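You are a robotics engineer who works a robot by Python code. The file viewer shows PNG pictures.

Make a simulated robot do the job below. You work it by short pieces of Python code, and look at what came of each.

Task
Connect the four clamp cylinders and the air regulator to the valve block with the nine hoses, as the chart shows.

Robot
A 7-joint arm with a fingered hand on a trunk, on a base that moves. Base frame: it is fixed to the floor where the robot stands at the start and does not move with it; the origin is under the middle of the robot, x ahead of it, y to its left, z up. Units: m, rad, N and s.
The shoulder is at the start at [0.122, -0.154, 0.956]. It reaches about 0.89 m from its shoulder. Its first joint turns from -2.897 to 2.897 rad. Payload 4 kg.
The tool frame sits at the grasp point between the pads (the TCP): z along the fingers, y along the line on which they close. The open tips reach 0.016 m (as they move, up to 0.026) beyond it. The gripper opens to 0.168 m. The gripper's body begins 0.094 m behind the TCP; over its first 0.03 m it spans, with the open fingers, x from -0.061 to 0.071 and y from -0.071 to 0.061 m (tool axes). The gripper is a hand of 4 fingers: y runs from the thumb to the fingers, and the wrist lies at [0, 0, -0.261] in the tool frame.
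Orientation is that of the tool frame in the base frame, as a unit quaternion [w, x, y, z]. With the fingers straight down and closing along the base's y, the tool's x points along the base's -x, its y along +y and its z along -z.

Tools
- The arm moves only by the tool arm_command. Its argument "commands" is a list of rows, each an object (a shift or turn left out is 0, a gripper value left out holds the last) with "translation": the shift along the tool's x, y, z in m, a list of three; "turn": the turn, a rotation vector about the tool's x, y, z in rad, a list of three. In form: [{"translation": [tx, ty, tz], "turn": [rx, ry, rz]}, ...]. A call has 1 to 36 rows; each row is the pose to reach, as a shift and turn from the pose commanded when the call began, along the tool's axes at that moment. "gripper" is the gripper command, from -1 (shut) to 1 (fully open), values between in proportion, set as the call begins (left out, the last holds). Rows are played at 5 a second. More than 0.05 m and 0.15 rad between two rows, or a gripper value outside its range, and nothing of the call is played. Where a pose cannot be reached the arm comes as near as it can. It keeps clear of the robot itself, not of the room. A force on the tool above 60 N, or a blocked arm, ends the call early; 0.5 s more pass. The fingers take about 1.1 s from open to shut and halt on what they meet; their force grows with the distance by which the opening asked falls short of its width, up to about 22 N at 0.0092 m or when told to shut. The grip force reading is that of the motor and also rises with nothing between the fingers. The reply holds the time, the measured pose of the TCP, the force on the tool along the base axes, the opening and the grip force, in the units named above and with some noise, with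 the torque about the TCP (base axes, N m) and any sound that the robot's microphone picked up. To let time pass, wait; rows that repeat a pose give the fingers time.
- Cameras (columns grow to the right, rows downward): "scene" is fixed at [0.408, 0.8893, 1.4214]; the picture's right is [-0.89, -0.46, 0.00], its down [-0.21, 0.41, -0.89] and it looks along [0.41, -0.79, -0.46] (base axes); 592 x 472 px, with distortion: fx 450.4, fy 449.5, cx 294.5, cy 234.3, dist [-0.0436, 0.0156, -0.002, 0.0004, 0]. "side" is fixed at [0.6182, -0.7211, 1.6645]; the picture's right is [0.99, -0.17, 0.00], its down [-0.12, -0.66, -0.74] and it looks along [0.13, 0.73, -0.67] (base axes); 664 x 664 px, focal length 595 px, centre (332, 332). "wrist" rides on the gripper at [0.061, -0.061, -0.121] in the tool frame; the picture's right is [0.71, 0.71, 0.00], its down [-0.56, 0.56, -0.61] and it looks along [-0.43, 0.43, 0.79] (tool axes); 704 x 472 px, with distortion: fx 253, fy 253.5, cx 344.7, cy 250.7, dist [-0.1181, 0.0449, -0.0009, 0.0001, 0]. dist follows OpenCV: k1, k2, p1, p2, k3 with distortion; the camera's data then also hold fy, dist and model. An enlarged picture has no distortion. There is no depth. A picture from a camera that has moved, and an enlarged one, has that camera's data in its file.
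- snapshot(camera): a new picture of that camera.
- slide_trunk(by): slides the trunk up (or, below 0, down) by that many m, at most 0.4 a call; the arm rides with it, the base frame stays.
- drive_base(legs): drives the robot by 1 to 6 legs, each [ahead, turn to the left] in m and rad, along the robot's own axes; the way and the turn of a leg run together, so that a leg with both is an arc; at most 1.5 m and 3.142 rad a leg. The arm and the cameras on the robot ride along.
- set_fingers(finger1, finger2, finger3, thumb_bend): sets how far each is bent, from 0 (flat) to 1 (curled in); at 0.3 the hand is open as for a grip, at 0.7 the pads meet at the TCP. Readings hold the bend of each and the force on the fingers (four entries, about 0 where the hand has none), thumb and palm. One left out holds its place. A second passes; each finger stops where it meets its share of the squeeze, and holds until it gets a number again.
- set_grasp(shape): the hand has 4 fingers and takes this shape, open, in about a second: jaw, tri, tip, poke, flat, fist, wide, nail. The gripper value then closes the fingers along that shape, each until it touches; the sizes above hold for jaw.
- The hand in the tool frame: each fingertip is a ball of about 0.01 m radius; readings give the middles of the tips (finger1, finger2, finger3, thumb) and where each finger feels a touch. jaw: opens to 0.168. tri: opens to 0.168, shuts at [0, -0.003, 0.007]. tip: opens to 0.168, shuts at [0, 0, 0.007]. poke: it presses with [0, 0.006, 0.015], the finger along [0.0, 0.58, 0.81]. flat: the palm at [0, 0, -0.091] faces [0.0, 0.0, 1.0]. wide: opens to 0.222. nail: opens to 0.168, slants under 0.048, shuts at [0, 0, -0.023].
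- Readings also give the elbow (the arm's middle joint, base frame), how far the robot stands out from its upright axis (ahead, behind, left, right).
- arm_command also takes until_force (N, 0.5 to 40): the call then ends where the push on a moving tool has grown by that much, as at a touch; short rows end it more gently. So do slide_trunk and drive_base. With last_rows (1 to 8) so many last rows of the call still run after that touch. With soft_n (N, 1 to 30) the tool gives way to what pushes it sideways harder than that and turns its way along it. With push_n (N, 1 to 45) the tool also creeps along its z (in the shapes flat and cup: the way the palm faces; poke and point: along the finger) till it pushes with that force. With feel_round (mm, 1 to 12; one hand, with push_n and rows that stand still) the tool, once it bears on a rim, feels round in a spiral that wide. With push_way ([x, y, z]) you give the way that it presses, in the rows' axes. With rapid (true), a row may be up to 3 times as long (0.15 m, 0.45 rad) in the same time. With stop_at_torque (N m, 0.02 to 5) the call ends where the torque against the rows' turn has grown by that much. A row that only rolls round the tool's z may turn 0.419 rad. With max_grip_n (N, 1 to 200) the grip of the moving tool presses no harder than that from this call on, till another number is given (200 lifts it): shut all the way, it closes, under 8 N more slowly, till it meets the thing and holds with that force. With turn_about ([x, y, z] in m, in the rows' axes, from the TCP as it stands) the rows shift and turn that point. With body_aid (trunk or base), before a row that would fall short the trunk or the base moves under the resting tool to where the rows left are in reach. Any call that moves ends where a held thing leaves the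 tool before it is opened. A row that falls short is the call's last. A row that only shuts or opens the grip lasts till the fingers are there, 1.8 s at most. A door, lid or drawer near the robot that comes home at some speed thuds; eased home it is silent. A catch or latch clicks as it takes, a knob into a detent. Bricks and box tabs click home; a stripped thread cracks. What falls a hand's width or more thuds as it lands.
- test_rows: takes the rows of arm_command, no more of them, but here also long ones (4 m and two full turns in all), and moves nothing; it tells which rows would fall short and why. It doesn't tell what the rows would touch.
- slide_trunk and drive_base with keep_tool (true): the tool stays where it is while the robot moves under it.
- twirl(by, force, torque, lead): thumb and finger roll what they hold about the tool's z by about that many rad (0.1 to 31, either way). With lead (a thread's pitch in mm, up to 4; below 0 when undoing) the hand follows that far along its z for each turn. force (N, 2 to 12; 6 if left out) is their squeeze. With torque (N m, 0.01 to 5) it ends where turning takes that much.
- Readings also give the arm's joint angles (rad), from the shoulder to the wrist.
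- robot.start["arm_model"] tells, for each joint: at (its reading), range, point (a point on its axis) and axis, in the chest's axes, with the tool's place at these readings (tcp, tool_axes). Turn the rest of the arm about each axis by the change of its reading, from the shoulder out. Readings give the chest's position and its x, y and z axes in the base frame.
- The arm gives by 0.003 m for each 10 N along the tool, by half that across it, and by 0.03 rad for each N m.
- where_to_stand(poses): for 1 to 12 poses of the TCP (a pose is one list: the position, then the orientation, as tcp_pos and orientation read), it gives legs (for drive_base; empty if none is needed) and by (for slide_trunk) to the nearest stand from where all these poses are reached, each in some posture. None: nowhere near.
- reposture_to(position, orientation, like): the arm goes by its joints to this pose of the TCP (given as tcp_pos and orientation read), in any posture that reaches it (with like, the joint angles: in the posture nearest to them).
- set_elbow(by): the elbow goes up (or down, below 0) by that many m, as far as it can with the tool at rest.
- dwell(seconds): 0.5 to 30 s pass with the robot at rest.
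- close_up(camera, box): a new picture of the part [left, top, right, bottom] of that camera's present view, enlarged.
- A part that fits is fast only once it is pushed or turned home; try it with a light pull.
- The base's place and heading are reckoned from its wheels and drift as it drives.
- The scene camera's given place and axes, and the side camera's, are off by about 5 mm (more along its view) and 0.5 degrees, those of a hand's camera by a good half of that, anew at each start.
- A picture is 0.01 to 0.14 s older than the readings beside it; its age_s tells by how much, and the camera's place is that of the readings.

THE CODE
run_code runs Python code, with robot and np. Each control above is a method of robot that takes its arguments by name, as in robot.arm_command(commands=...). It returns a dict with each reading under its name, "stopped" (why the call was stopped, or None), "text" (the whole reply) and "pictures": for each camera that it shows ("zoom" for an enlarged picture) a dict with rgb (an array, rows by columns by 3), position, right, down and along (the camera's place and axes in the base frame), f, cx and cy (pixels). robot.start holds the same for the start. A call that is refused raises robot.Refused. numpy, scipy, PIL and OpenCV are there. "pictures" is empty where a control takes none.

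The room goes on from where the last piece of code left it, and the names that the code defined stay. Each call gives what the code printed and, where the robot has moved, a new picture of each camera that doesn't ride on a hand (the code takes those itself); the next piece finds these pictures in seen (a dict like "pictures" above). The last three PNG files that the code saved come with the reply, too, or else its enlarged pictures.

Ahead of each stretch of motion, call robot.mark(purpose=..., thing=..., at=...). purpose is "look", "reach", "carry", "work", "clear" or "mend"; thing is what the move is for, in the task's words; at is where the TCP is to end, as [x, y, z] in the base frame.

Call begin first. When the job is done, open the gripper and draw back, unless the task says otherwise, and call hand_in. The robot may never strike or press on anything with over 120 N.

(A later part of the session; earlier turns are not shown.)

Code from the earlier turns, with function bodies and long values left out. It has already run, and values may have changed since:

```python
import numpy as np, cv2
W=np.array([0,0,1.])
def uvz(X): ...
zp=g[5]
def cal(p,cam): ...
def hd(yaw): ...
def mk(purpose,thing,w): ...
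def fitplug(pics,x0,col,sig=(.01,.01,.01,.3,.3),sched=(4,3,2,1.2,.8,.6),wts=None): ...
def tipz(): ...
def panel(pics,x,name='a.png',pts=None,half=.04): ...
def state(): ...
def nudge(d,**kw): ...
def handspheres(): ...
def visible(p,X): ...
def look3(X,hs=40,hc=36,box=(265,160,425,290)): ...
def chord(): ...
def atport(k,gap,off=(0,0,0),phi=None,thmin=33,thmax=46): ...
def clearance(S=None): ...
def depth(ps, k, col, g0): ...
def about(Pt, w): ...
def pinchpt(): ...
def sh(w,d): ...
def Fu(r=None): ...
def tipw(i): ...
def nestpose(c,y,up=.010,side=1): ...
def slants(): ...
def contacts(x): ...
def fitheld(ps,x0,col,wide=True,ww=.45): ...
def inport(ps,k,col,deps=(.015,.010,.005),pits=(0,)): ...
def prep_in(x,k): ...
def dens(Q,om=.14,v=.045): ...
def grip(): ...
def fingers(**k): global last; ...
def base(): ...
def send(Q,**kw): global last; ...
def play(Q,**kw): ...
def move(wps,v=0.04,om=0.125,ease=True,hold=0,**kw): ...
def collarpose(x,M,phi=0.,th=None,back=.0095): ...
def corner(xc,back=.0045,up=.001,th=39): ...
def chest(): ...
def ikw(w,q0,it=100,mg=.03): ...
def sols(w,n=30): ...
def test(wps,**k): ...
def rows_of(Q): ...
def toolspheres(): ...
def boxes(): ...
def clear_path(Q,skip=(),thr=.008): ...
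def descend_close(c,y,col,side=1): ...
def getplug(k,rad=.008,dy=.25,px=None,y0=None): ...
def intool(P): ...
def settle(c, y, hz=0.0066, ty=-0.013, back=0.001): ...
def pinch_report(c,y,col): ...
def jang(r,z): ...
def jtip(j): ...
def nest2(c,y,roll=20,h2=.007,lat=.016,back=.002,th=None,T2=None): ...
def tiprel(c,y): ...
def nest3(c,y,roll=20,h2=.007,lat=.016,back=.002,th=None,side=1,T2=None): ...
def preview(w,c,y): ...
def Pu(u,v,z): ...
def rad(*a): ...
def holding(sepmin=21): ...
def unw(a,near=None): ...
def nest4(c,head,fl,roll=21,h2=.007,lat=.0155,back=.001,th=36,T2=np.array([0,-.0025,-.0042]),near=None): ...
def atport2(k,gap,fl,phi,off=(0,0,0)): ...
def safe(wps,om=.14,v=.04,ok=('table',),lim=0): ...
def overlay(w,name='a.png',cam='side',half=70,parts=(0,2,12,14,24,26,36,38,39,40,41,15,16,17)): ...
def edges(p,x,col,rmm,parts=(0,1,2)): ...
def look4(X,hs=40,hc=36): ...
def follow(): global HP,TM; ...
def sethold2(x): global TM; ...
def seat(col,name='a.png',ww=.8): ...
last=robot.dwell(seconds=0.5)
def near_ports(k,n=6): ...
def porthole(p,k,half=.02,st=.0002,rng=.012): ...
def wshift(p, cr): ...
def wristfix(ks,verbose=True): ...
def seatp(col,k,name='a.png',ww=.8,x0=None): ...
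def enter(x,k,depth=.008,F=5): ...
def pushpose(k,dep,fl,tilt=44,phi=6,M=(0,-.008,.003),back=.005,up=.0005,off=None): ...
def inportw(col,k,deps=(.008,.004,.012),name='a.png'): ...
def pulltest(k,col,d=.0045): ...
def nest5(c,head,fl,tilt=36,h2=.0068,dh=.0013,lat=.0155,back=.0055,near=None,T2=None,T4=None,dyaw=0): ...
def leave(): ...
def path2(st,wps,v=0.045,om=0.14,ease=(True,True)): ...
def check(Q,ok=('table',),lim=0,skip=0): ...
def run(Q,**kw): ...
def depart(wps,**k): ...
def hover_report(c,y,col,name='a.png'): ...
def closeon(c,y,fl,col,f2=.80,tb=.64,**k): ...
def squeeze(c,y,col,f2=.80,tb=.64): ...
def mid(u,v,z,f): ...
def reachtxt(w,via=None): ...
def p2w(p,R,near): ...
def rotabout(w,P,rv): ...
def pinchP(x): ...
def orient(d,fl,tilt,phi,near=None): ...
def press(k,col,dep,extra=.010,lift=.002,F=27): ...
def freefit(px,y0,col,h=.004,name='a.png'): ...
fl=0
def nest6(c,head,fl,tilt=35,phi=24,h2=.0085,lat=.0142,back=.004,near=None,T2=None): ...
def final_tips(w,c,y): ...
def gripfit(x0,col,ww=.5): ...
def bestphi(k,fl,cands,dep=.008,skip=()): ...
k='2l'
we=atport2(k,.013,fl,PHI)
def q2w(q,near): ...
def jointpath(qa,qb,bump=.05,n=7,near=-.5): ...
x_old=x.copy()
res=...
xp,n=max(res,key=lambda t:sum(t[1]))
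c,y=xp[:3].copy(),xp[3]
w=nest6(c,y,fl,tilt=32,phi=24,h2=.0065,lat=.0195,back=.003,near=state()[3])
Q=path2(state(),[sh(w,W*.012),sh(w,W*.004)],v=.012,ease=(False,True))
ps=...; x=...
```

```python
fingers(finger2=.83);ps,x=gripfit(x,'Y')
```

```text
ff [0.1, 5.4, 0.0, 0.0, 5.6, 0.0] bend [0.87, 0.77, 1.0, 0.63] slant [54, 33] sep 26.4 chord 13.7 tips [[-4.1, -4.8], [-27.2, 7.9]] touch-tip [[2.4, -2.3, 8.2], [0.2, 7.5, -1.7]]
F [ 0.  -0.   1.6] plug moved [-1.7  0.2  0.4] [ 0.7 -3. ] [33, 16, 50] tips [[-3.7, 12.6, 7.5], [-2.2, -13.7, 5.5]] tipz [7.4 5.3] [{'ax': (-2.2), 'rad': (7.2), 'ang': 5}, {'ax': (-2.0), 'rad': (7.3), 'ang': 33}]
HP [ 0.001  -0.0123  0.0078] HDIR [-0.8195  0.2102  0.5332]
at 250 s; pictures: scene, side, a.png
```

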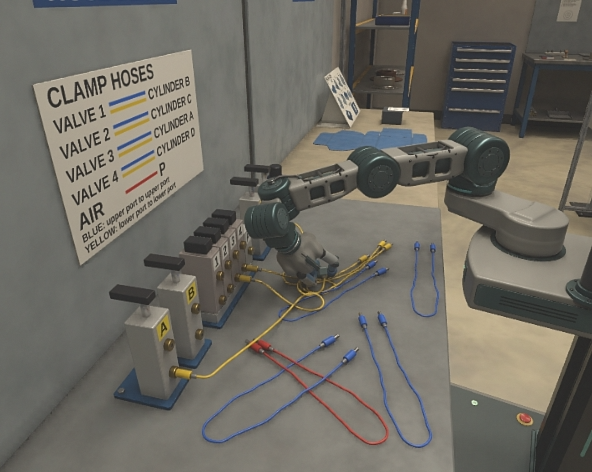

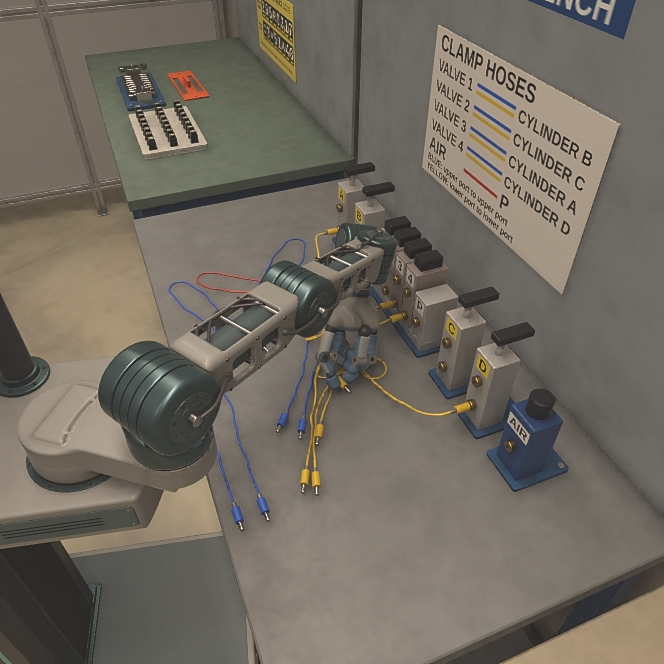

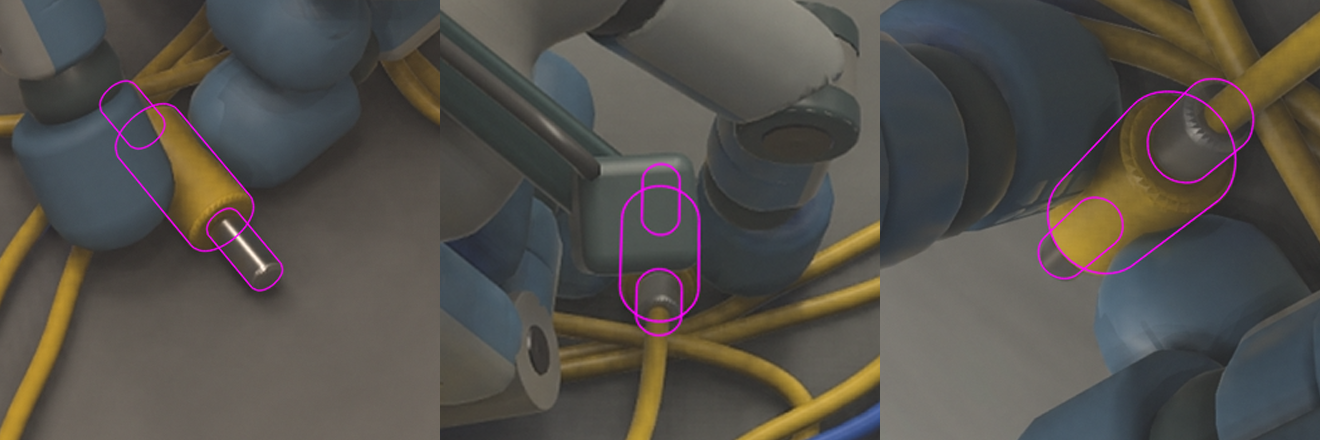

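```python
fingers(finger2=.82,thumb_bend=.645);ps,x=gripfit(x,'Y')
```

```text
ff [0.1, 14.7, 0.1, 0.0, 16.3, 0.0] bend [0.87, 0.76, 1.0, 0.64] slant [52, 36] sep 23.3 chord 13.3 tips [[-0.9, -3.3], [-21.9, 6.9]] touch-tip [[2.2, -2.2, 7.6], [0.9, 5.9, 0.4]]
F [-1.   0.4  4.2] plug moved [ 3.7 -0.7 -0.3] [-6.2  2.6] [27, 16, 27] tips [[-4.7, 10.7, 6.6], [-0.9, -12.3, 6.2]] tipz [6.2 5.7] [{'ax': (-2.7), 'rad': (5.9), 'ang': 5}, {'ax': (-0.8), 'rad': (7.8), 'ang': 26}]
HP [ 0.0006 -0.0082  0.008 ] HDIR [-0.8625  0.0756  0.5004]
at 251 s; pictures: scene, side, a.png
```

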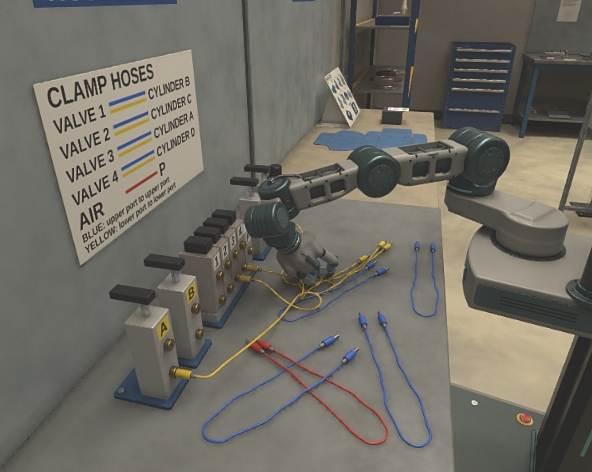

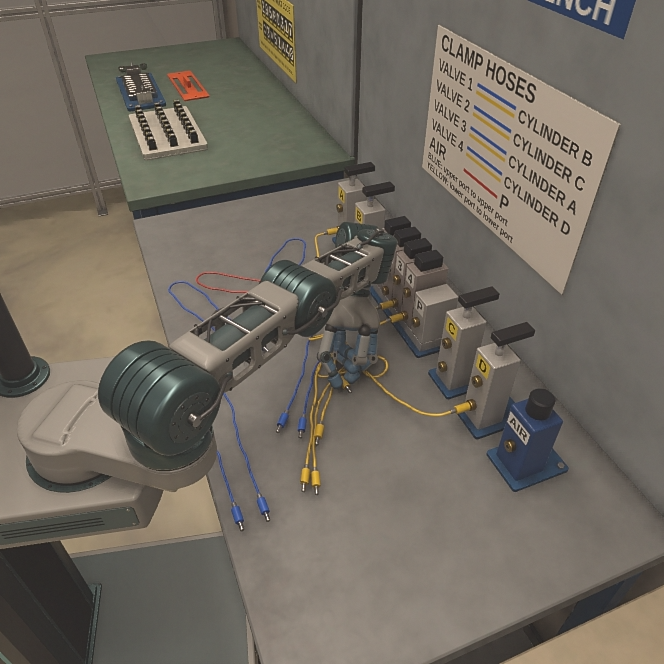

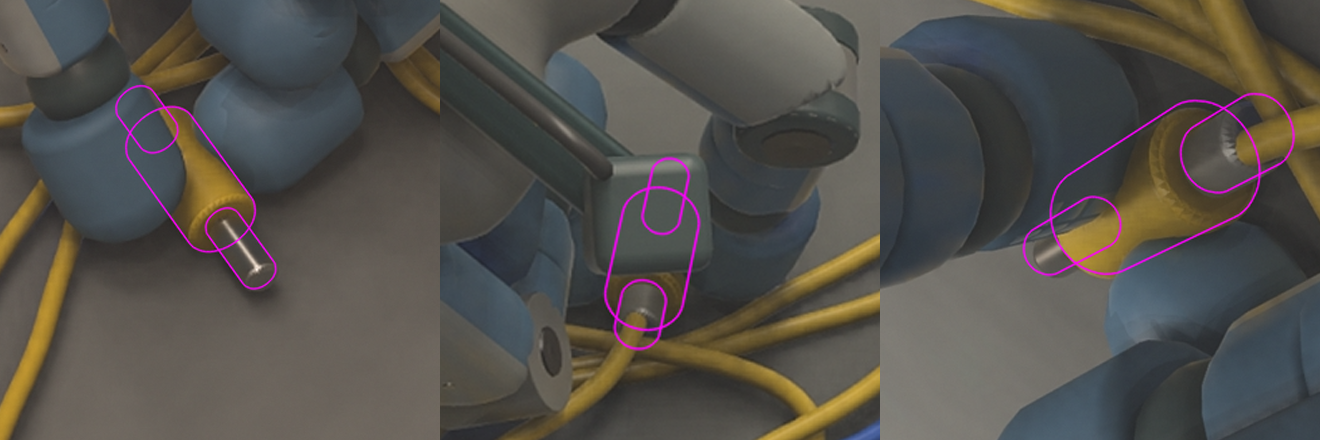

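```python
PHI=17;we=atport2(k,.013,fl,PHI);mk('carry','yellow hose plug to valve 2 lower port',we)
st=state();run([sh(st,W*.003),sh(st,W*.008),sh(st,W*.010)]);grip()
if holding(18): ps,x=seat('Y',ww=.5);print(tiprel(x[:3],x[3]))
```

```text
t 252.2 G uvz [ 0.763  -0.1264  0.8353] yaw/tilt/roll [-65.5  32.   24.2] F [-0.5, 0.2, 0.5]  q [ 0.45 -1.22  1.45  0.48 -0.94  1.99  1.45]
  ff [0.0, 12.9, 0.0, 0.0, 11.4, 0.0] bend [0.87, 0.75, 1.0, 0.64] slant [50, 37] sep 23.7 chord 12.2 tips [[2.1, -2.1], [-20.1, 6.3]] touch-tip [[2.3, -3.0, 7.3], [2.1, 7.3, 1.5]]
[25, 18, 19] shift in grip (tool mm) [1.9 0.5 1.9] turn [-1.9  1.4] [{'ax': (-1.9), 'rad': (6.4), 'ang': 25}, {'ax': (-0.8), 'rad': (7.9), 'ang': 39}]
[[-3.9, 11.3, 8.4], [-0.6, -12.2, 9.7]]
at 252 s; pictures: scene, side, a.png
```

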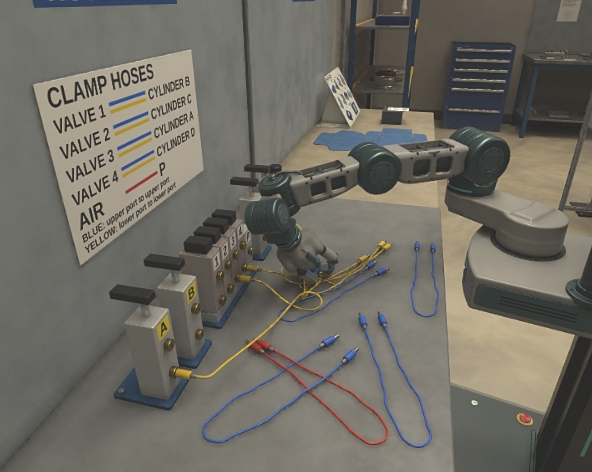

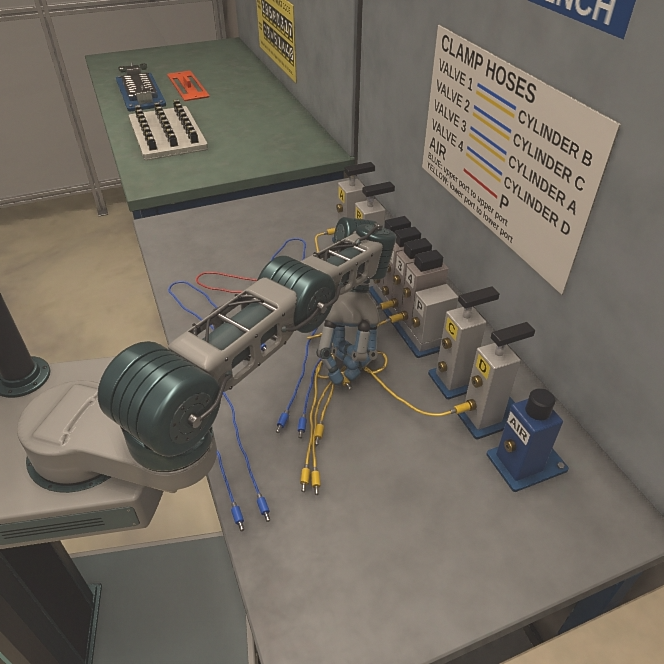

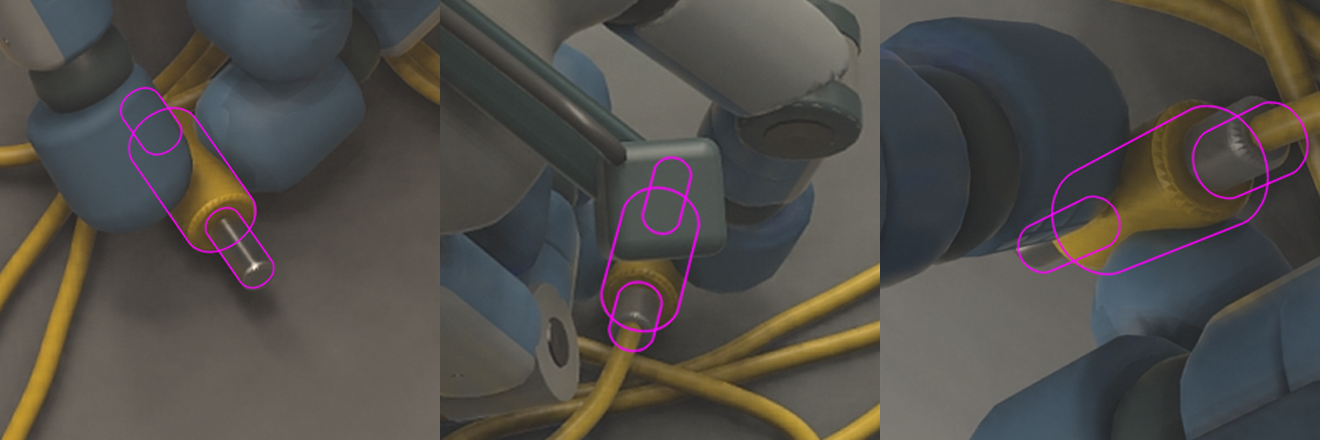

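```python
sethold2(x);fingers(finger2=.83,thumb_bend=.628);print(last['stopped'])
ps,x=seat('Y',ww=.5);print(tiprel(x[:3],x[3]))
```

```text
ff [0.1, 0.0, 0.0, 0.0, 0.1, 0.0] bend [0.88, 0.78, 1.0, 0.62] slant [55, 35] sep 25.5 chord None tips [[-3.9, -6.4], [-25.7, 6.9]] touch-tip [None, None]
None
[26, 12, 15] shift in grip (tool mm) [-2.4  0.7 -0.5] turn [-2.9 -2.2] [None, None]
[[-7.8, 10.3, 8.8], [-0.6, -14.1, 6.1]]
at 253 s; pictures: scene, side, a.png
```

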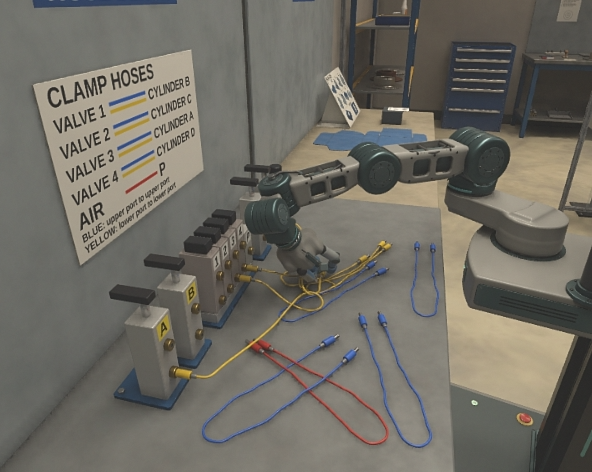

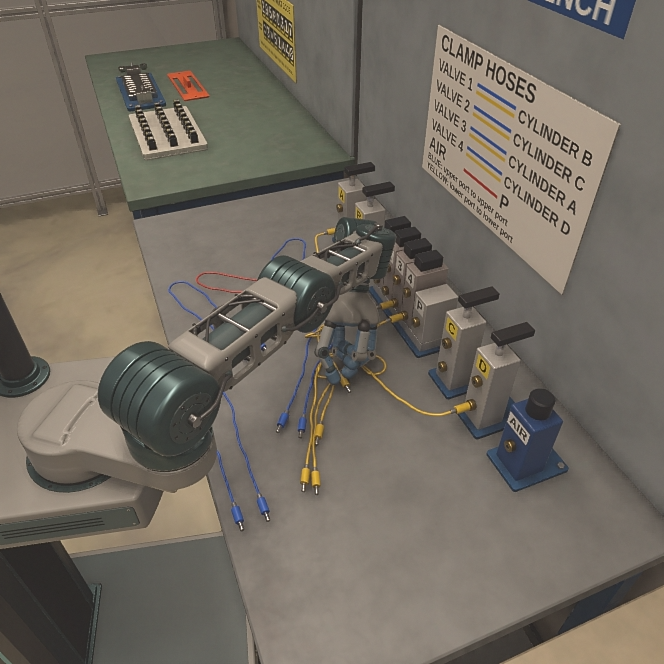

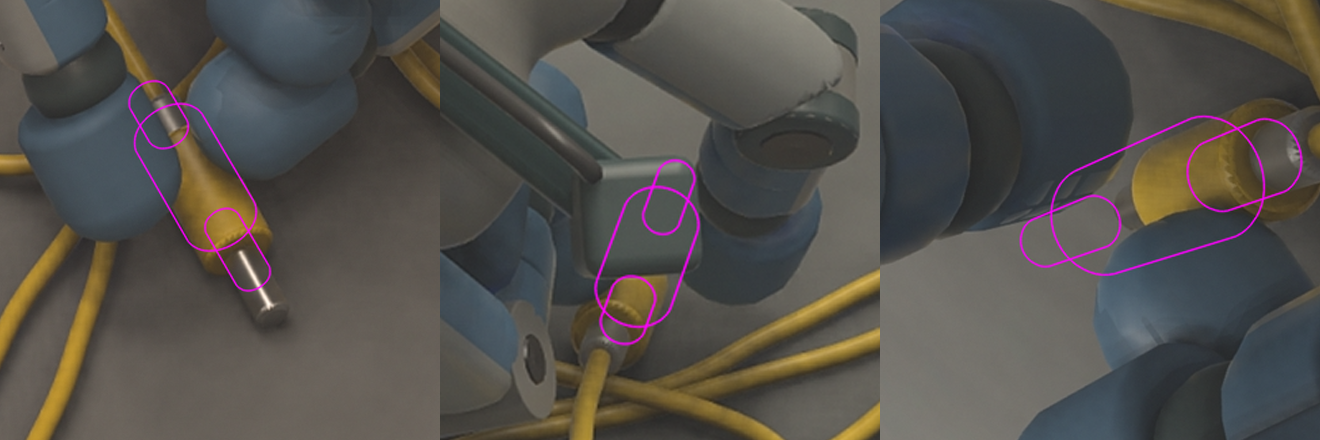

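```python
mk('mend','plug of the third yellow hose',state())
fingers(finger2=.765,thumb_bend=.575)
def refind(x0,col,ww=.4,spread=.005):
    ps=look4(x0[:3],34,30);d=hd(x0[3]);l=np.cross(W,d)
    res=[fitplug(ps,np.r_[x0[:2]+(d*a+l*b)[:2],zp,x0[3]+dy,0],col,sig=(.006,.006,.002,.3,.1),wts=[1,1,ww]) for a,b in[(0,0),(spread,0),(-spread,0),(0,spread),(0,-spread)] for dy in(0,.15,-.15)]
    xp,n=max(res,key=lambda t:np.dot(t[1],[1,1,ww]));print(uvz(xp[:3]),np.degrees(xp[3:]).round(1),n);panel(ps,xp,half=.05);return xp
xp=refind(x,'Y');c,y=xp[:3].copy(),xp[3];print(tiprel(np.r_[c[:2],zp],y))
```

```text
ff [0.0, 5.9, 0.0, 0.1, 0.1, 0.1] bend [0.87, 0.76, 1.0, 0.57] slant [50, 30] sep 36.0 chord None tips [[-1.9, -2.2], [-36.6, 7.2]] touch-tip [[6.0, -0.8, 11.8], None]
[ 0.7582 -0.1265  0.826 ] [-74.6  -0.1] [88, 32, 7]
[[-5.6, 6.4, 18.0], [-2.6, -29.1, 22.9]]
at 255 s; pictures: scene, side, a.png
```

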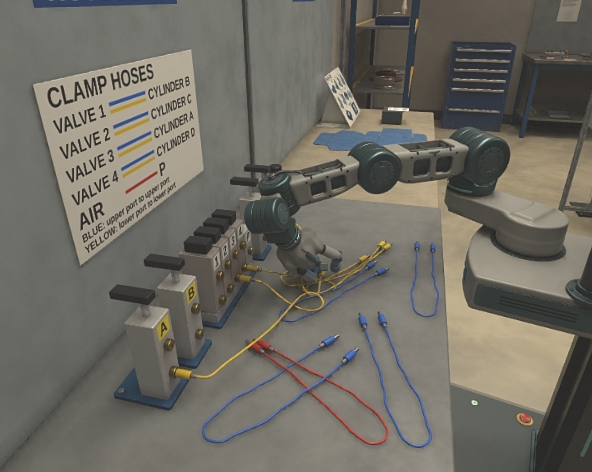

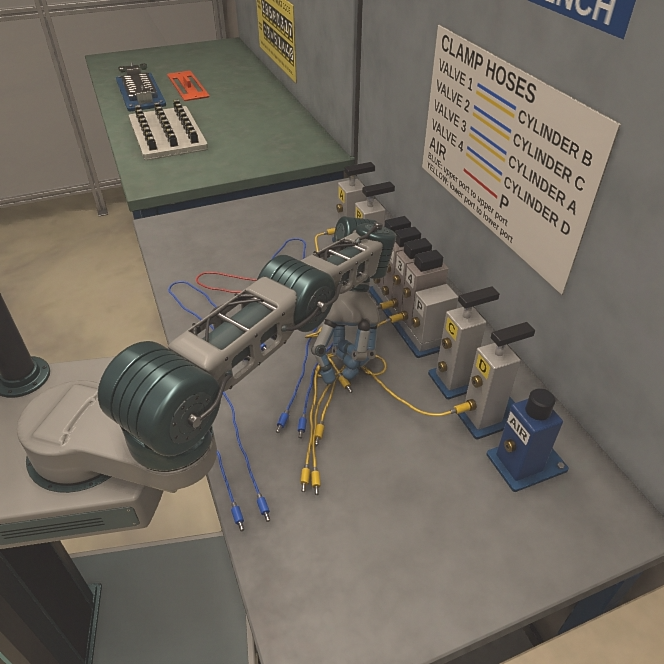

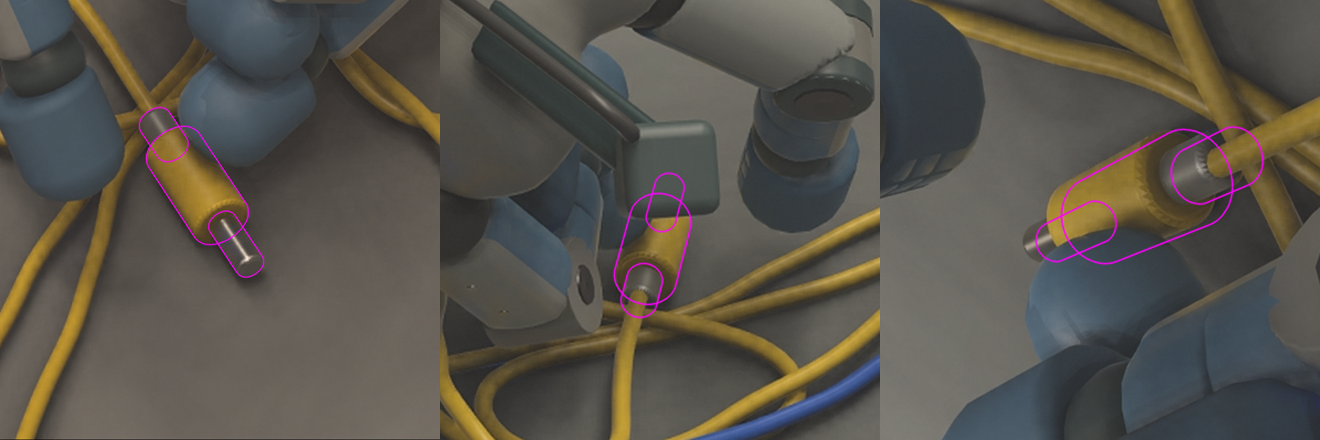

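```python
w=nest6(c,y,fl,tilt=32,phi=23,h2=.0058,lat=.016,back=.004,near=state()[3],T2=np.array([0,-.0015,-.0028]));preview(w,np.r_[c[:2],zp],y)
Q=[sh(state(),W*.002+np.cross(W,hd(y))*.005),sh(w,W*.012),sh(w,W*.006),sh(w,W*.003)]
if check(Q+[w],lim=-6):
    run(Q);move([w],v=.003,ease=False,until_force=2.5);print('tips',tiprel(np.r_[c[:2],zp],y),last['finger forces'],Fu())
    fingers(thumb_bend=.63);print(tipz(),Fu())
    fingers(finger2=.83,thumb_bend=.63);ps,x=gripfit(xp,'Y')
```

```text
tips [[-3.8, 15.4, 5.4], [-2.3, -20.2, 9.8]] knuckles [[-60.0, 26.0, 12.0], [-19.0, 72.0, 20.0], [6.0, 34.0, 54.0], [-33.0, -31.0, 60.0]] low -1.2 12
5 every row is in reach {'table': (-1.2, 4, 12)}
t 256.7 G uvz [ 0.772  -0.1273  0.8278] yaw/tilt/roll [-68.4  32.4  23. ] F [-0.5, -0.2, 0.5]  q [ 0.41 -1.16  1.48  0.44 -0.92  1.99  1.46]
t 257.6 G uvz [ 0.7714 -0.1256  0.8252] yaw/tilt/roll [-68.6  31.9  23.1] F [-0.5, 0.2, 0.5]  q [ 0.41 -1.15  1.49  0.43 -0.93  1.98  1.46]
tips [[-5.4, 15.2, 6.9], [-3.8, -21.1, 10.7]] [0.1, 0.1, 0.1, 0.0, 0.1, 0.0] [-0.4  0.3  0.5]
  ff [0.1, 9.1, 0.0, 0.0, 10.1, 0.1] bend [0.87, 0.75, 1.0, 0.63] slant [48, 36] sep 25.0 chord 12.7 tips [[0.5, -0.3], [-23.5, 6.8]] touch-tip [[1.9, -5.7, 3.5], [1.5, 6.2, 0.2]]
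[4.2 6.7] [-0.7  0.3  1.8]
  ff [0.0, 5.4, 0.1, 0.0, 5.4, 0.0] bend [0.88, 0.77, 1.0, 0.62] slant [52, 34] sep 25.3 chord 13.8 tips [[-3.9, -3.5], [-26.9, 7.1]] touch-tip [[1.6, -3.8, 6.2], [0.6, 6.5, 0.8]]
F [ 0.2 -0.1  2.3] plug moved [1.6 0.9 0.6] [ 3.1 -2.9] [37, 18, 55] tips [[-5.4, 11.8, 8.6], [-3.0, -13.4, 8.4]] tipz [8.4 8.3] [{'ax': (-4.5), 'rad': (7.1), 'ang': 34}, {'ax': (-2.3), 'rad': (9.3), 'ang': 34}]
HP [ 0.0012 -0.0111  0.0103] HDIR [-0.8192  0.174   0.5464]
at 260 s; pictures: scene, side, a.png
```

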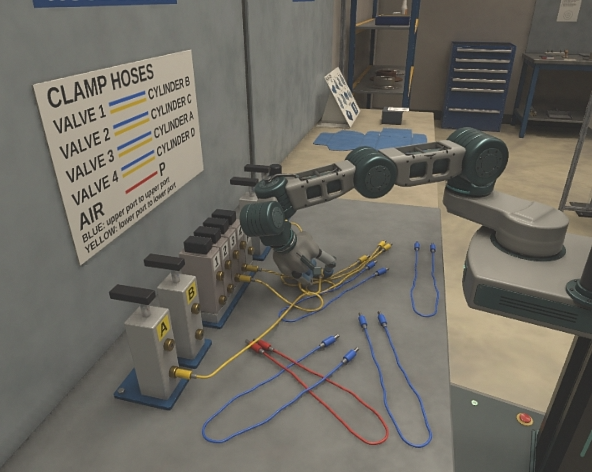

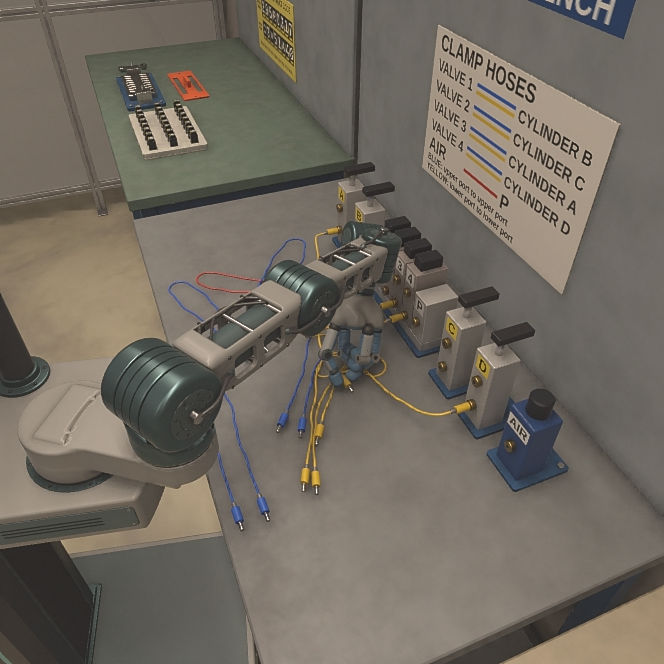

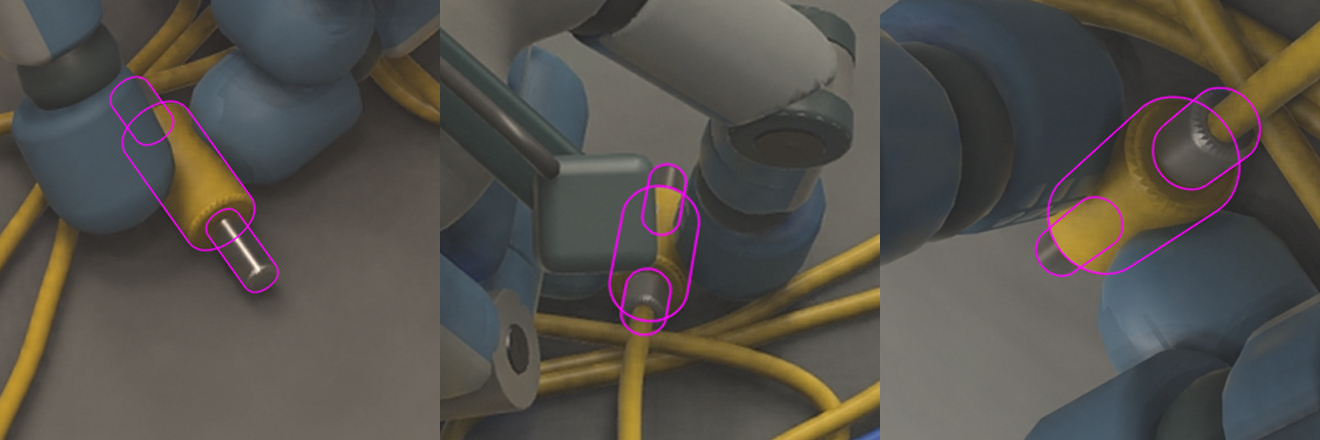

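```python
fingers(finger2=.82,thumb_bend=.585)
if last['bend'][1]<.765: fingers(finger2=.82)
xp=refind(x,'Y',spread=.003);c,y=xp[:3].copy(),xp[3];print(tiprel(np.r_[c[:2],zp],y))
w=nest6(c,y,fl,tilt=32,phi=22,h2=.0075,lat=.0135,back=.0055,near=state()[3]);print(final_tips(w,c,y));preview(w,np.r_[c[:2],zp],y)
if check([w],lim=-6):
    move([w],v=.002,ease=False,until_force=2.5);print('tips',tiprel(np.r_[c[:2],zp],y),last['finger forces'],Fu())
```

```text
ff [0.0, 0.0, 0.0, 0.0, 0.1, 0.1] bend [0.88, 0.78, 1.0, 0.58] slant [54, 30] sep 32.6 chord None tips [[-4.6, -5.3], [-34.5, 7.7]] touch-tip [None, None]
[ 0.7577 -0.125   0.8266] [-75.1  -3.9] [82, 44, 83]
[[-5.9, 13.5, 10.1], [-2.5, -18.9, 9.7]]
[[-4.2, 18.4, 4.7], [-0.5, -8.2, 2.9]]
tips [[-5.5, 13.5, 7.5], [-2.3, -18.9, 6.5]] knuckles [[-59.0, 26.0, 12.0], [-19.0, 71.0, 20.0], [6.0, 33.0, 53.0], [-33.0, -31.0, 57.0]] low 0.7 12
1 every row is in reach {'table': (0.7, 0, 12)}
t 262.4 G uvz [ 0.7722 -0.1282  0.8232] yaw/tilt/roll [-69.4  31.8  22.1] F [-0.2, 0.7, 0.1]  q [ 0.42 -1.16  1.5   0.41 -0.94  1.98  1.48]
tips [[-3.0, 14.0, 7.6], [0.2, -18.4, 6.7]] [0.1, 0.0, 0.0, 0.1, 0.1, 0.0] [-0.1  0.7  0.1]
at 263 s; pictures: scene, side, a.png
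```

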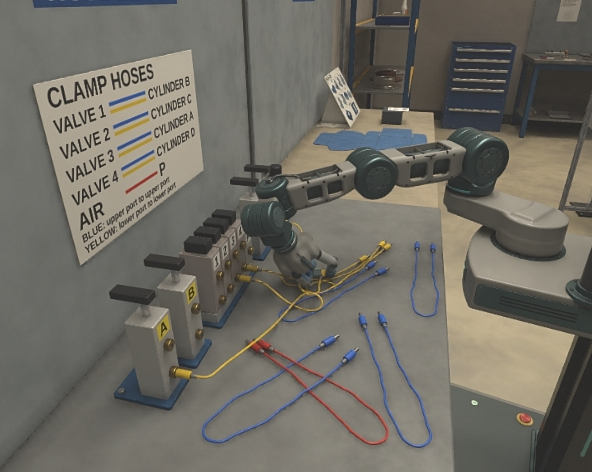

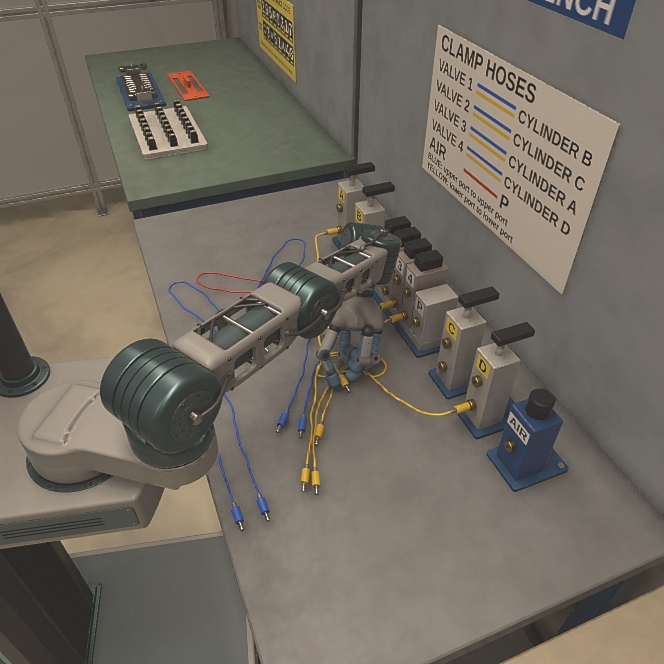

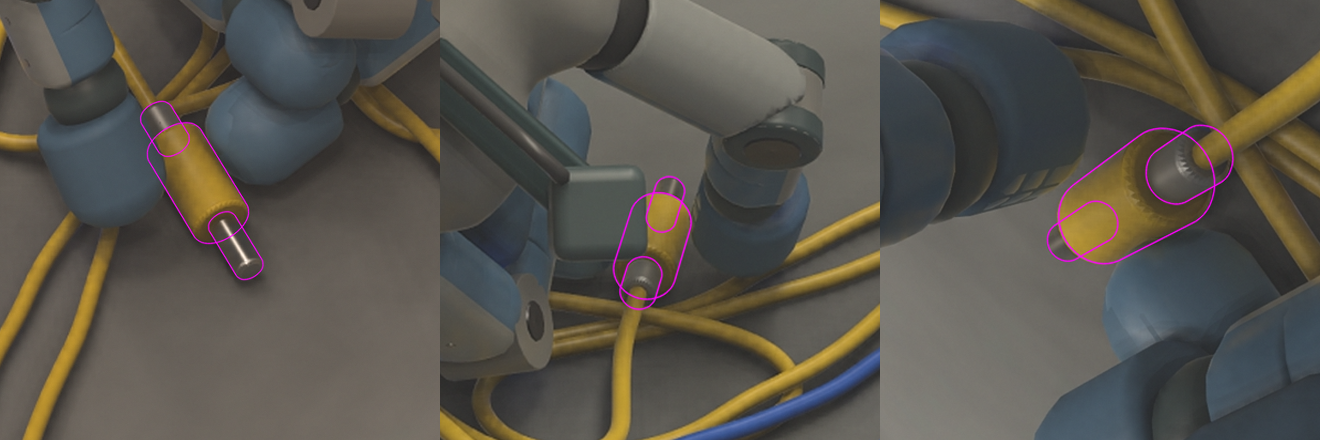

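```python
import inspect
pS=cal(robot.snapshot(camera='side')['pictures']['side'],'side')
pW=robot.snapshot(camera='wrist')['pictures']['wrist']
from PIL import Image
Image.fromarray(pS['rgb']).resize((1328,1328),Image.LANCZOS).save('/tmp/s.png')
Image.fromarray(pW['rgb']).resize((1408,944),Image.LANCZOS).save('/tmp/w.png')
print(last['text'])
```

```text
camR (p)
K (p)
D (p)
proj (p, X)
ray (p, uv)
tri (*obs)
onz (p, uv, z)
zoom (cam, box)
save (p, name, s=1)
Rq (q)
qR (R)
mark_img (p, pts, name, s=1, r=3)
corr (p, c)
camof (name)
unsc (uv, s)
fproj (p, X)
unpack (x)
portpos (g, v, k)
uvz (X)
onu (p, uv, u)
rod (a, t)
fk (q)
toolR (yaw, th)
ik (p, R, q0, it=80, mg=0.08)
reach (p, R, bx, by, bh, cz, n=8)
show (r, keys=('time', 'tcp_pos', 'orientation', 'ft_force', 'mean force', 'moment', 'grip_width', 'bend', 'finger forces', 'fingertips', 'joint angles'))
montage (ims, name, cols=2)
ann (p, pts, r=3, col=(255, 0, 0))
tf (p, T)
tfp (X, T)
res2 (x)
BA ()
cal (p, cam)
pose (r)
ontoolplane (p, uv, ax, val)
Rd (yaw, th)
hd (yaw)
state ()
wp (p, yaw, th=None, e=(0, 0, 0))
w2pose (w)
path (wps, v=0.04, om=0.125, ease=True)
rows_of (Q)
test (wps, **k)
brief (r)
fing (r)
move (wps, v=0.04, om=0.125, ease=True, hold=0, **kw)
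fingers (**k)
mk (purpose, thing, w)
wz (box=(235, 140, 475, 300))
czoom (cam, X, half)
colness (rgb, col)
frame (yaw, pit)
cyl (r, a, b, f=0.0009)
outline (p, x, part, step=5)
inside (poly, uv, m=0)
prep (p, col)
edges (p, x, col, rmm, parts=(0, 1, 2))
fitplug (pics, x0, col, sig=(0.01, 0.01, 0.01, 0.3, 0.3), sched=(4, 3, 2, 1.2, 0.8, 0.6), wts=None)
drawplug (p, x, im=None)
crop (im, p, X, half_m, size=330)
setdims (d)
edgesP (p, x, col, rmm, part)
addplug (nm, k)
sethold (x)
held ()
tipof (x)
atport (k, gap, off=(0, 0, 0), phi=None, thmin=33, thmax=46)
look3 (X, hs=40, hc=36, box=(265, 160, 425, 290))
tipz ()
rel (x)
panel (pics, x, name='a.png', pts=None, half=0.04)
findplug (k, c0, y0, pics, rad=0.02, dy=0.5)
place (P, yaw, phi, M, th=None)
tipsmid ()
relm (x)
nudge (d, **kw)
handspheres ()
visible (p, X)
_edges0 (p, x, col, rmm, parts=(0, 1, 2))
fitheld (ps, x0, col, wide=True, ww=0.45)
chord ()
play (Q, **kw)
clearance (S=None)
depth (ps, k, col, g0)
about (Pt, w)
pinchpt ()
sh (w, d)
Fu (r=None)
tipw (i)
nestpose (c, y, up=0.01, side=1)
slants ()
grip ()
contacts (x)
mid (u, v, z, f)
inport (ps, k, col, deps=(0.015, 0.01, 0.005), pits=(0,))
prep_in (x, k)
dens (Q, om=0.14, v=0.045)
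collarpose (x, M, phi=0.0, th=None, back=0.0095)
base ()
send (Q, **kw)
corner (xc, back=0.0045, up=0.001, th=39)
chest ()
ikw (w, q0, it=100, mg=0.03)
sols (w, n=30)
toolspheres ()
boxes ()
clear_path (Q, skip=(), thr=0.008)
descend_close (c, y, col, side=1)
getplug (k, rad=0.008, dy=0.25, px=None, y0=None)
intool (P)
settle (c, y, hz=0.0066, ty=-0.013, back=0.001)
pinch_report (c, y, col)
jang (r, z)
jtip (j)
nest2 (c, y, roll=20, h2=0.007, lat=0.016, back=0.002, th=None, T2=None)
tiprel (c, y)
nest3 (c, y, roll=20, h2=0.007, lat=0.016, back=0.002, th=None, side=1, T2=None)
preview (w, c, y)
Pu (u, v, z)
rad (*a)
holding (sepmin=21)
unw (a, near=None)
nest4 (c, head, fl, roll=21, h2=0.007, lat=0.0155, back=0.001, th=36, T2=array([ 0.    , -0.0025, -0.0042]), near=None)
atport2 (k, gap, fl, phi, off=(0, 0, 0))
safe (wps, om=0.14, v=0.04, ok=('table',), lim=0)
overlay (w, name='a.png', cam='side', half=70, parts=(0, 2, 12, 14, 24, 26, 36, 38, 39, 40, 41, 15, 16, 17))
seat (col, name='a.png', ww=0.8)
look4 (X, hs=40, hc=36)
follow ()
sethold2 (x)
porthole (p, k, half=0.02, st=0.0002, rng=0.012)
wristfix (ks, verbose=True)
near_ports (k, n=6)
seatp (col, k, name='a.png', ww=0.8, x0=None)
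wshift (p, cr)
enter (x, k, depth=0.008, F=5)
orient (d, fl, tilt, phi, near=None)
pushpose (k, dep, fl, tilt=44, phi=6, M=(0, -0.008, 0.003), back=0.005, up=0.0005, off=None)
inportw (col, k, deps=(0.008, 0.004, 0.012), name='a.png')
pulltest (k, col, d=0.0045)
nest5 (c, head, fl, tilt=36, h2=0.0068, dh=0.0013, lat=0.0155, back=0.0055, near=None, T2=None, T4=None, dyaw=0)
leave ()
path2 (st, wps, v=0.045, om=0.14, ease=(True, True))
check (Q, ok=('table',), lim=0, skip=0)
run (Q, **kw)
depart (wps, **k)
hover_report (c, y, col, name='a.png')
closeon (c, y, fl, col, f2=0.8, tb=0.64, **k)
squeeze (c, y, col, f2=0.8, tb=0.64)
reachtxt (w, via=None)
p2w (p, R, near)
rotabout (w, P, rv)
pinchP (x)
press (k, col, dep, extra=0.01, lift=0.002, F=27)
freefit (px, y0, col, h=0.004, name='a.png')
nest6 (c, head, fl, tilt=35, phi=24, h2=0.0085, lat=0.0142, back=0.004, near=None, T2=None)
final_tips (w, c, y)
bestphi (k, fl, cands, dep=0.008, skip=())
q2w (q, near)
jointpath (qa, qb, bump=0.05, n=7, near=-0.5)
refind (x0, col, ww=0.4, spread=0.005)
time: 262.4
tcp_pos: [0.7833, 0.0389, 0.8287]
orientation: [0.116, 0.581, 0.746, -0.305]
ft_force: [-0.2, 0.7, 0.1]
moment: [0.02, 0.02, 0.06]
grip_width: 0.0354
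finger_force: 0.0
shape: fingers
bend: [0.88, 0.78, 1.0, 0.58]
finger forces: [0.1, 0.0, 0.0, 0.1, 0.1, 0.0]
fingertips: [[-0.0166, 0.0009, -0.026], [0.0, -0.0046, -0.0053], [0.0234, 0.0003, -0.0549], [0.0005, -0.0345, 0.0077]]
joint angles: [0.421, -1.162, 1.499, 0.414, -0.935, 1.977, 1.477]
elbow: [0.6813, -0.0209, 1.0825]
joints allow a turn about the tool's z of: [1.571, -4.887]
trunk travel left (down, up): [-0.585, 0.005]
robot x, y, heading: [0.2732, -0.1272, -0.014]
stands out: [0.611, 0.258, 0.381, 0.267]
chest position: [0.2733, -0.1241, 1.102]
chest axes: [[0.9999, -0.0138, 0.0], [0.0138, 0.9999, -0.0001], [0.0, 0.0001, 1.0]]
at 263 s; pictures: s.png, w.png
```

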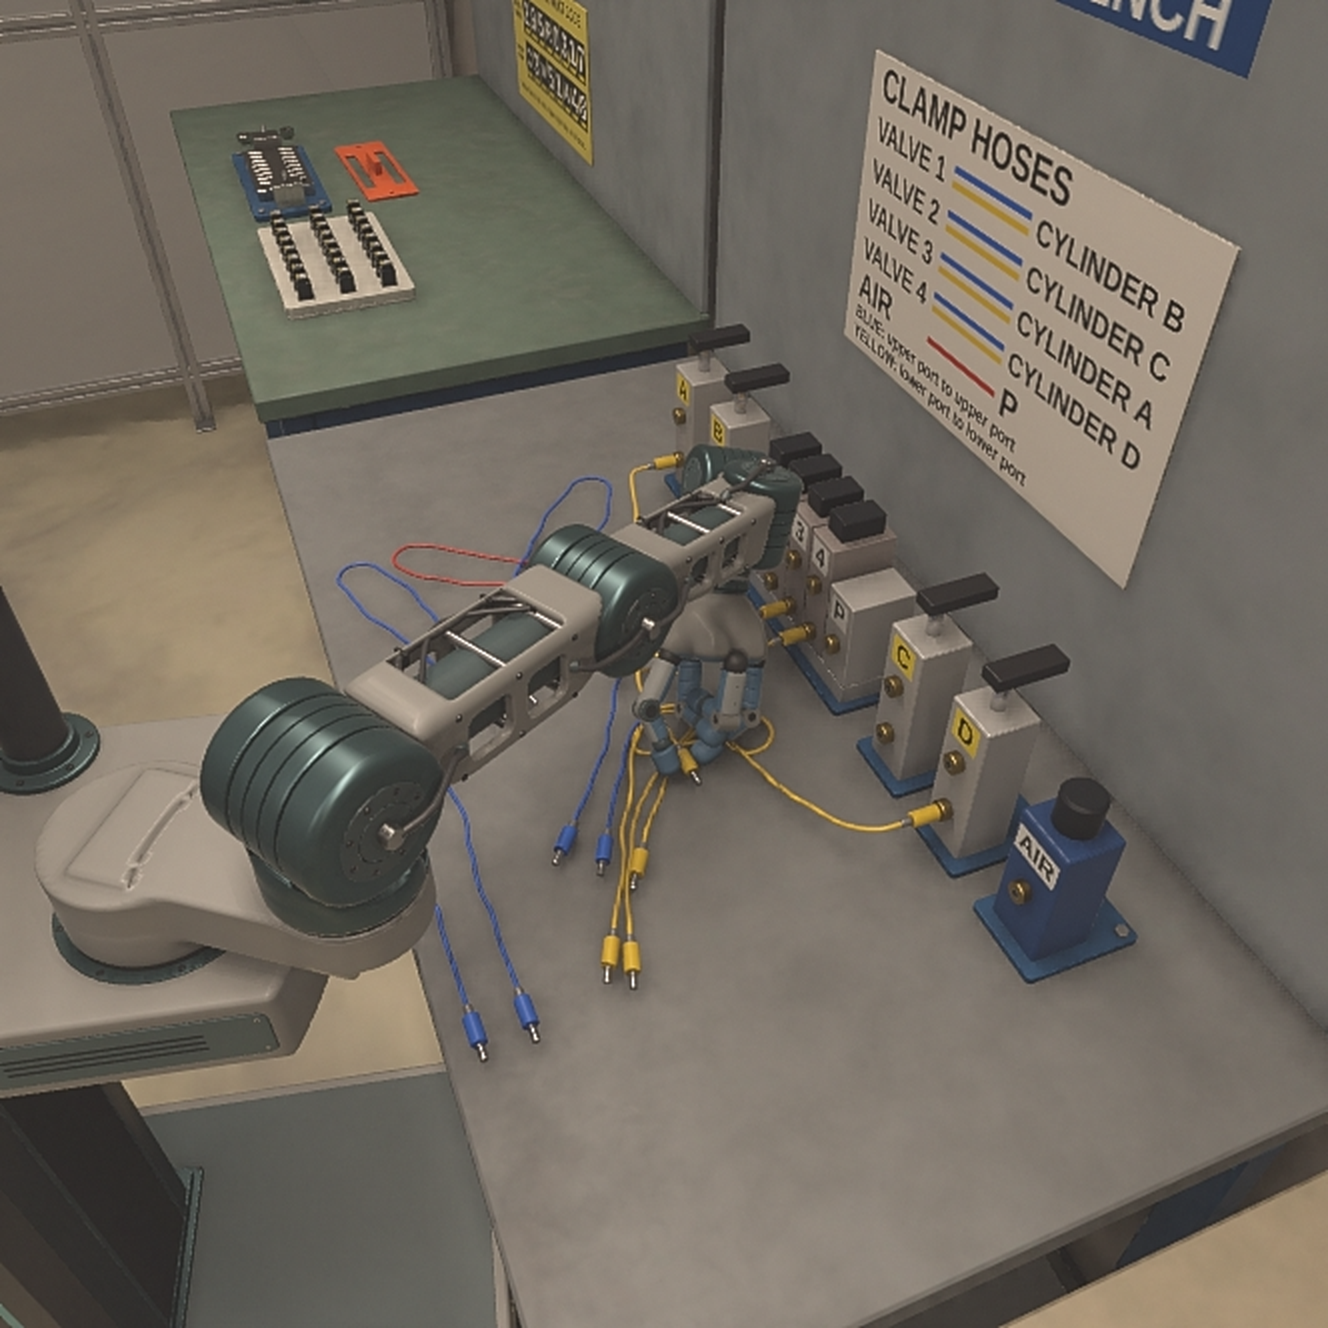

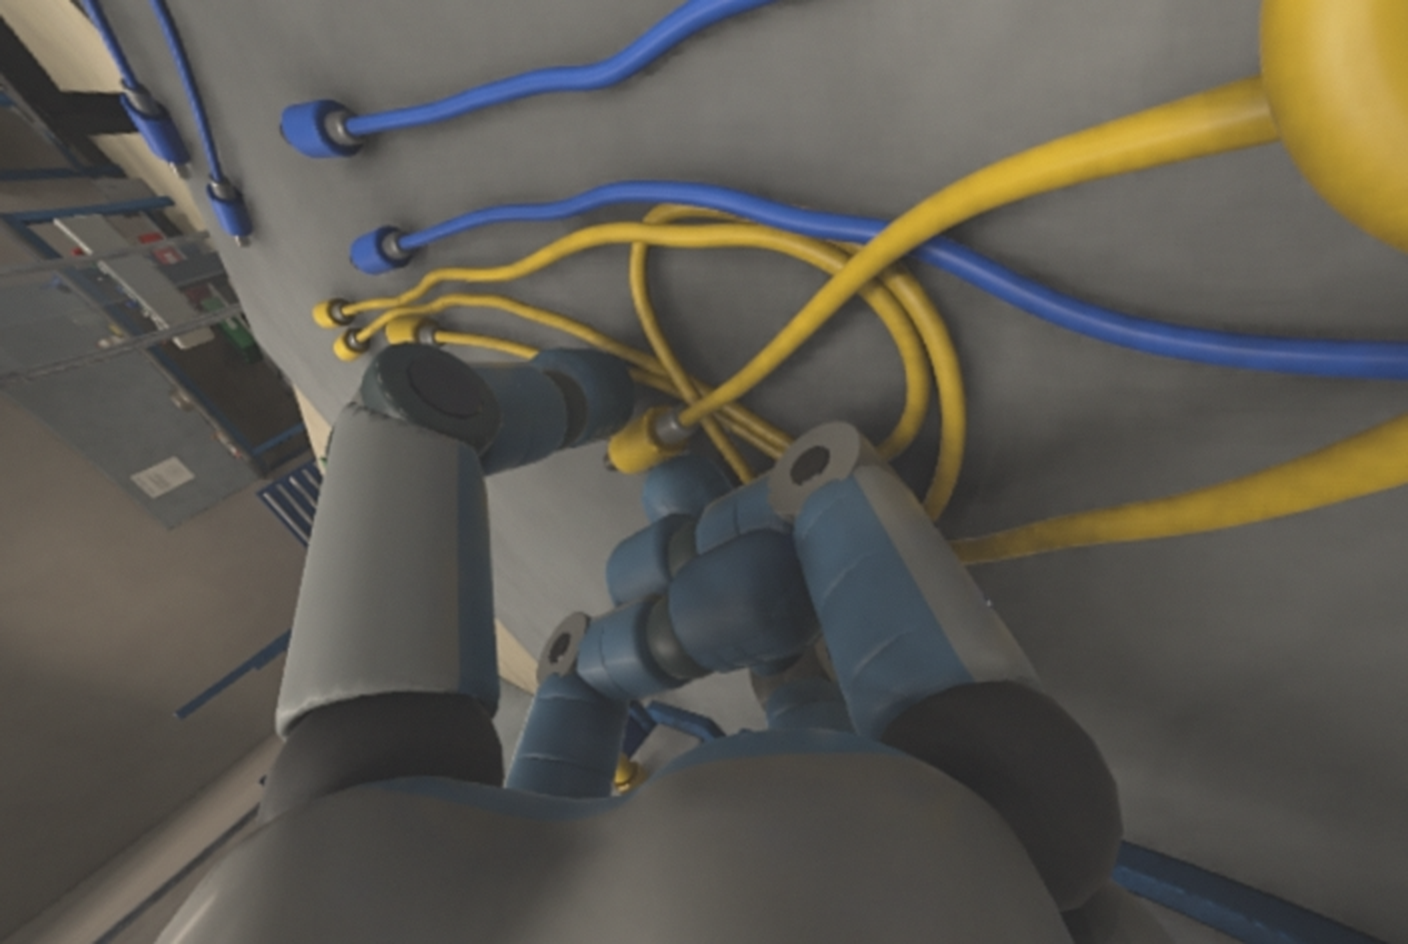

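```python
mk('reach','yellow hose plug for valve 2 lower port',state())
fingers(finger2=.82,thumb_bend=.637)
ps,x=gripfit(xp,'Y')
```

```text
ff [0.0, 12.5, 0.0, 0.0, 12.4, 0.0] bend [0.88, 0.77, 1.0, 0.63] slant [55, 34] sep 26.6 chord 13.1 tips [[-3.1, -6.2], [-25.7, 7.8]] touch-tip [[3.2, -3.6, 9.3], [0.6, 6.7, -1.1]]
F [-2.6  0.2  5.8] plug moved [ 2.9 -0.7 -0.1] [ 4.7 -2.6] [33, 19, 20] tips [[-3.4, 13.5, 9.2], [-0.7, -12.7, 5.6]] tipz [9.  5.4] [{'ax': (-2.2), 'rad': (6.8), 'ang': 11}, {'ax': (-0.7), 'rad': (7.2), 'ang': 33}]
HP [ 0.0019 -0.012   0.0078] HDIR [-0.8238  0.1995  0.5306]
at 264 s; pictures: scene, side, a.png
```

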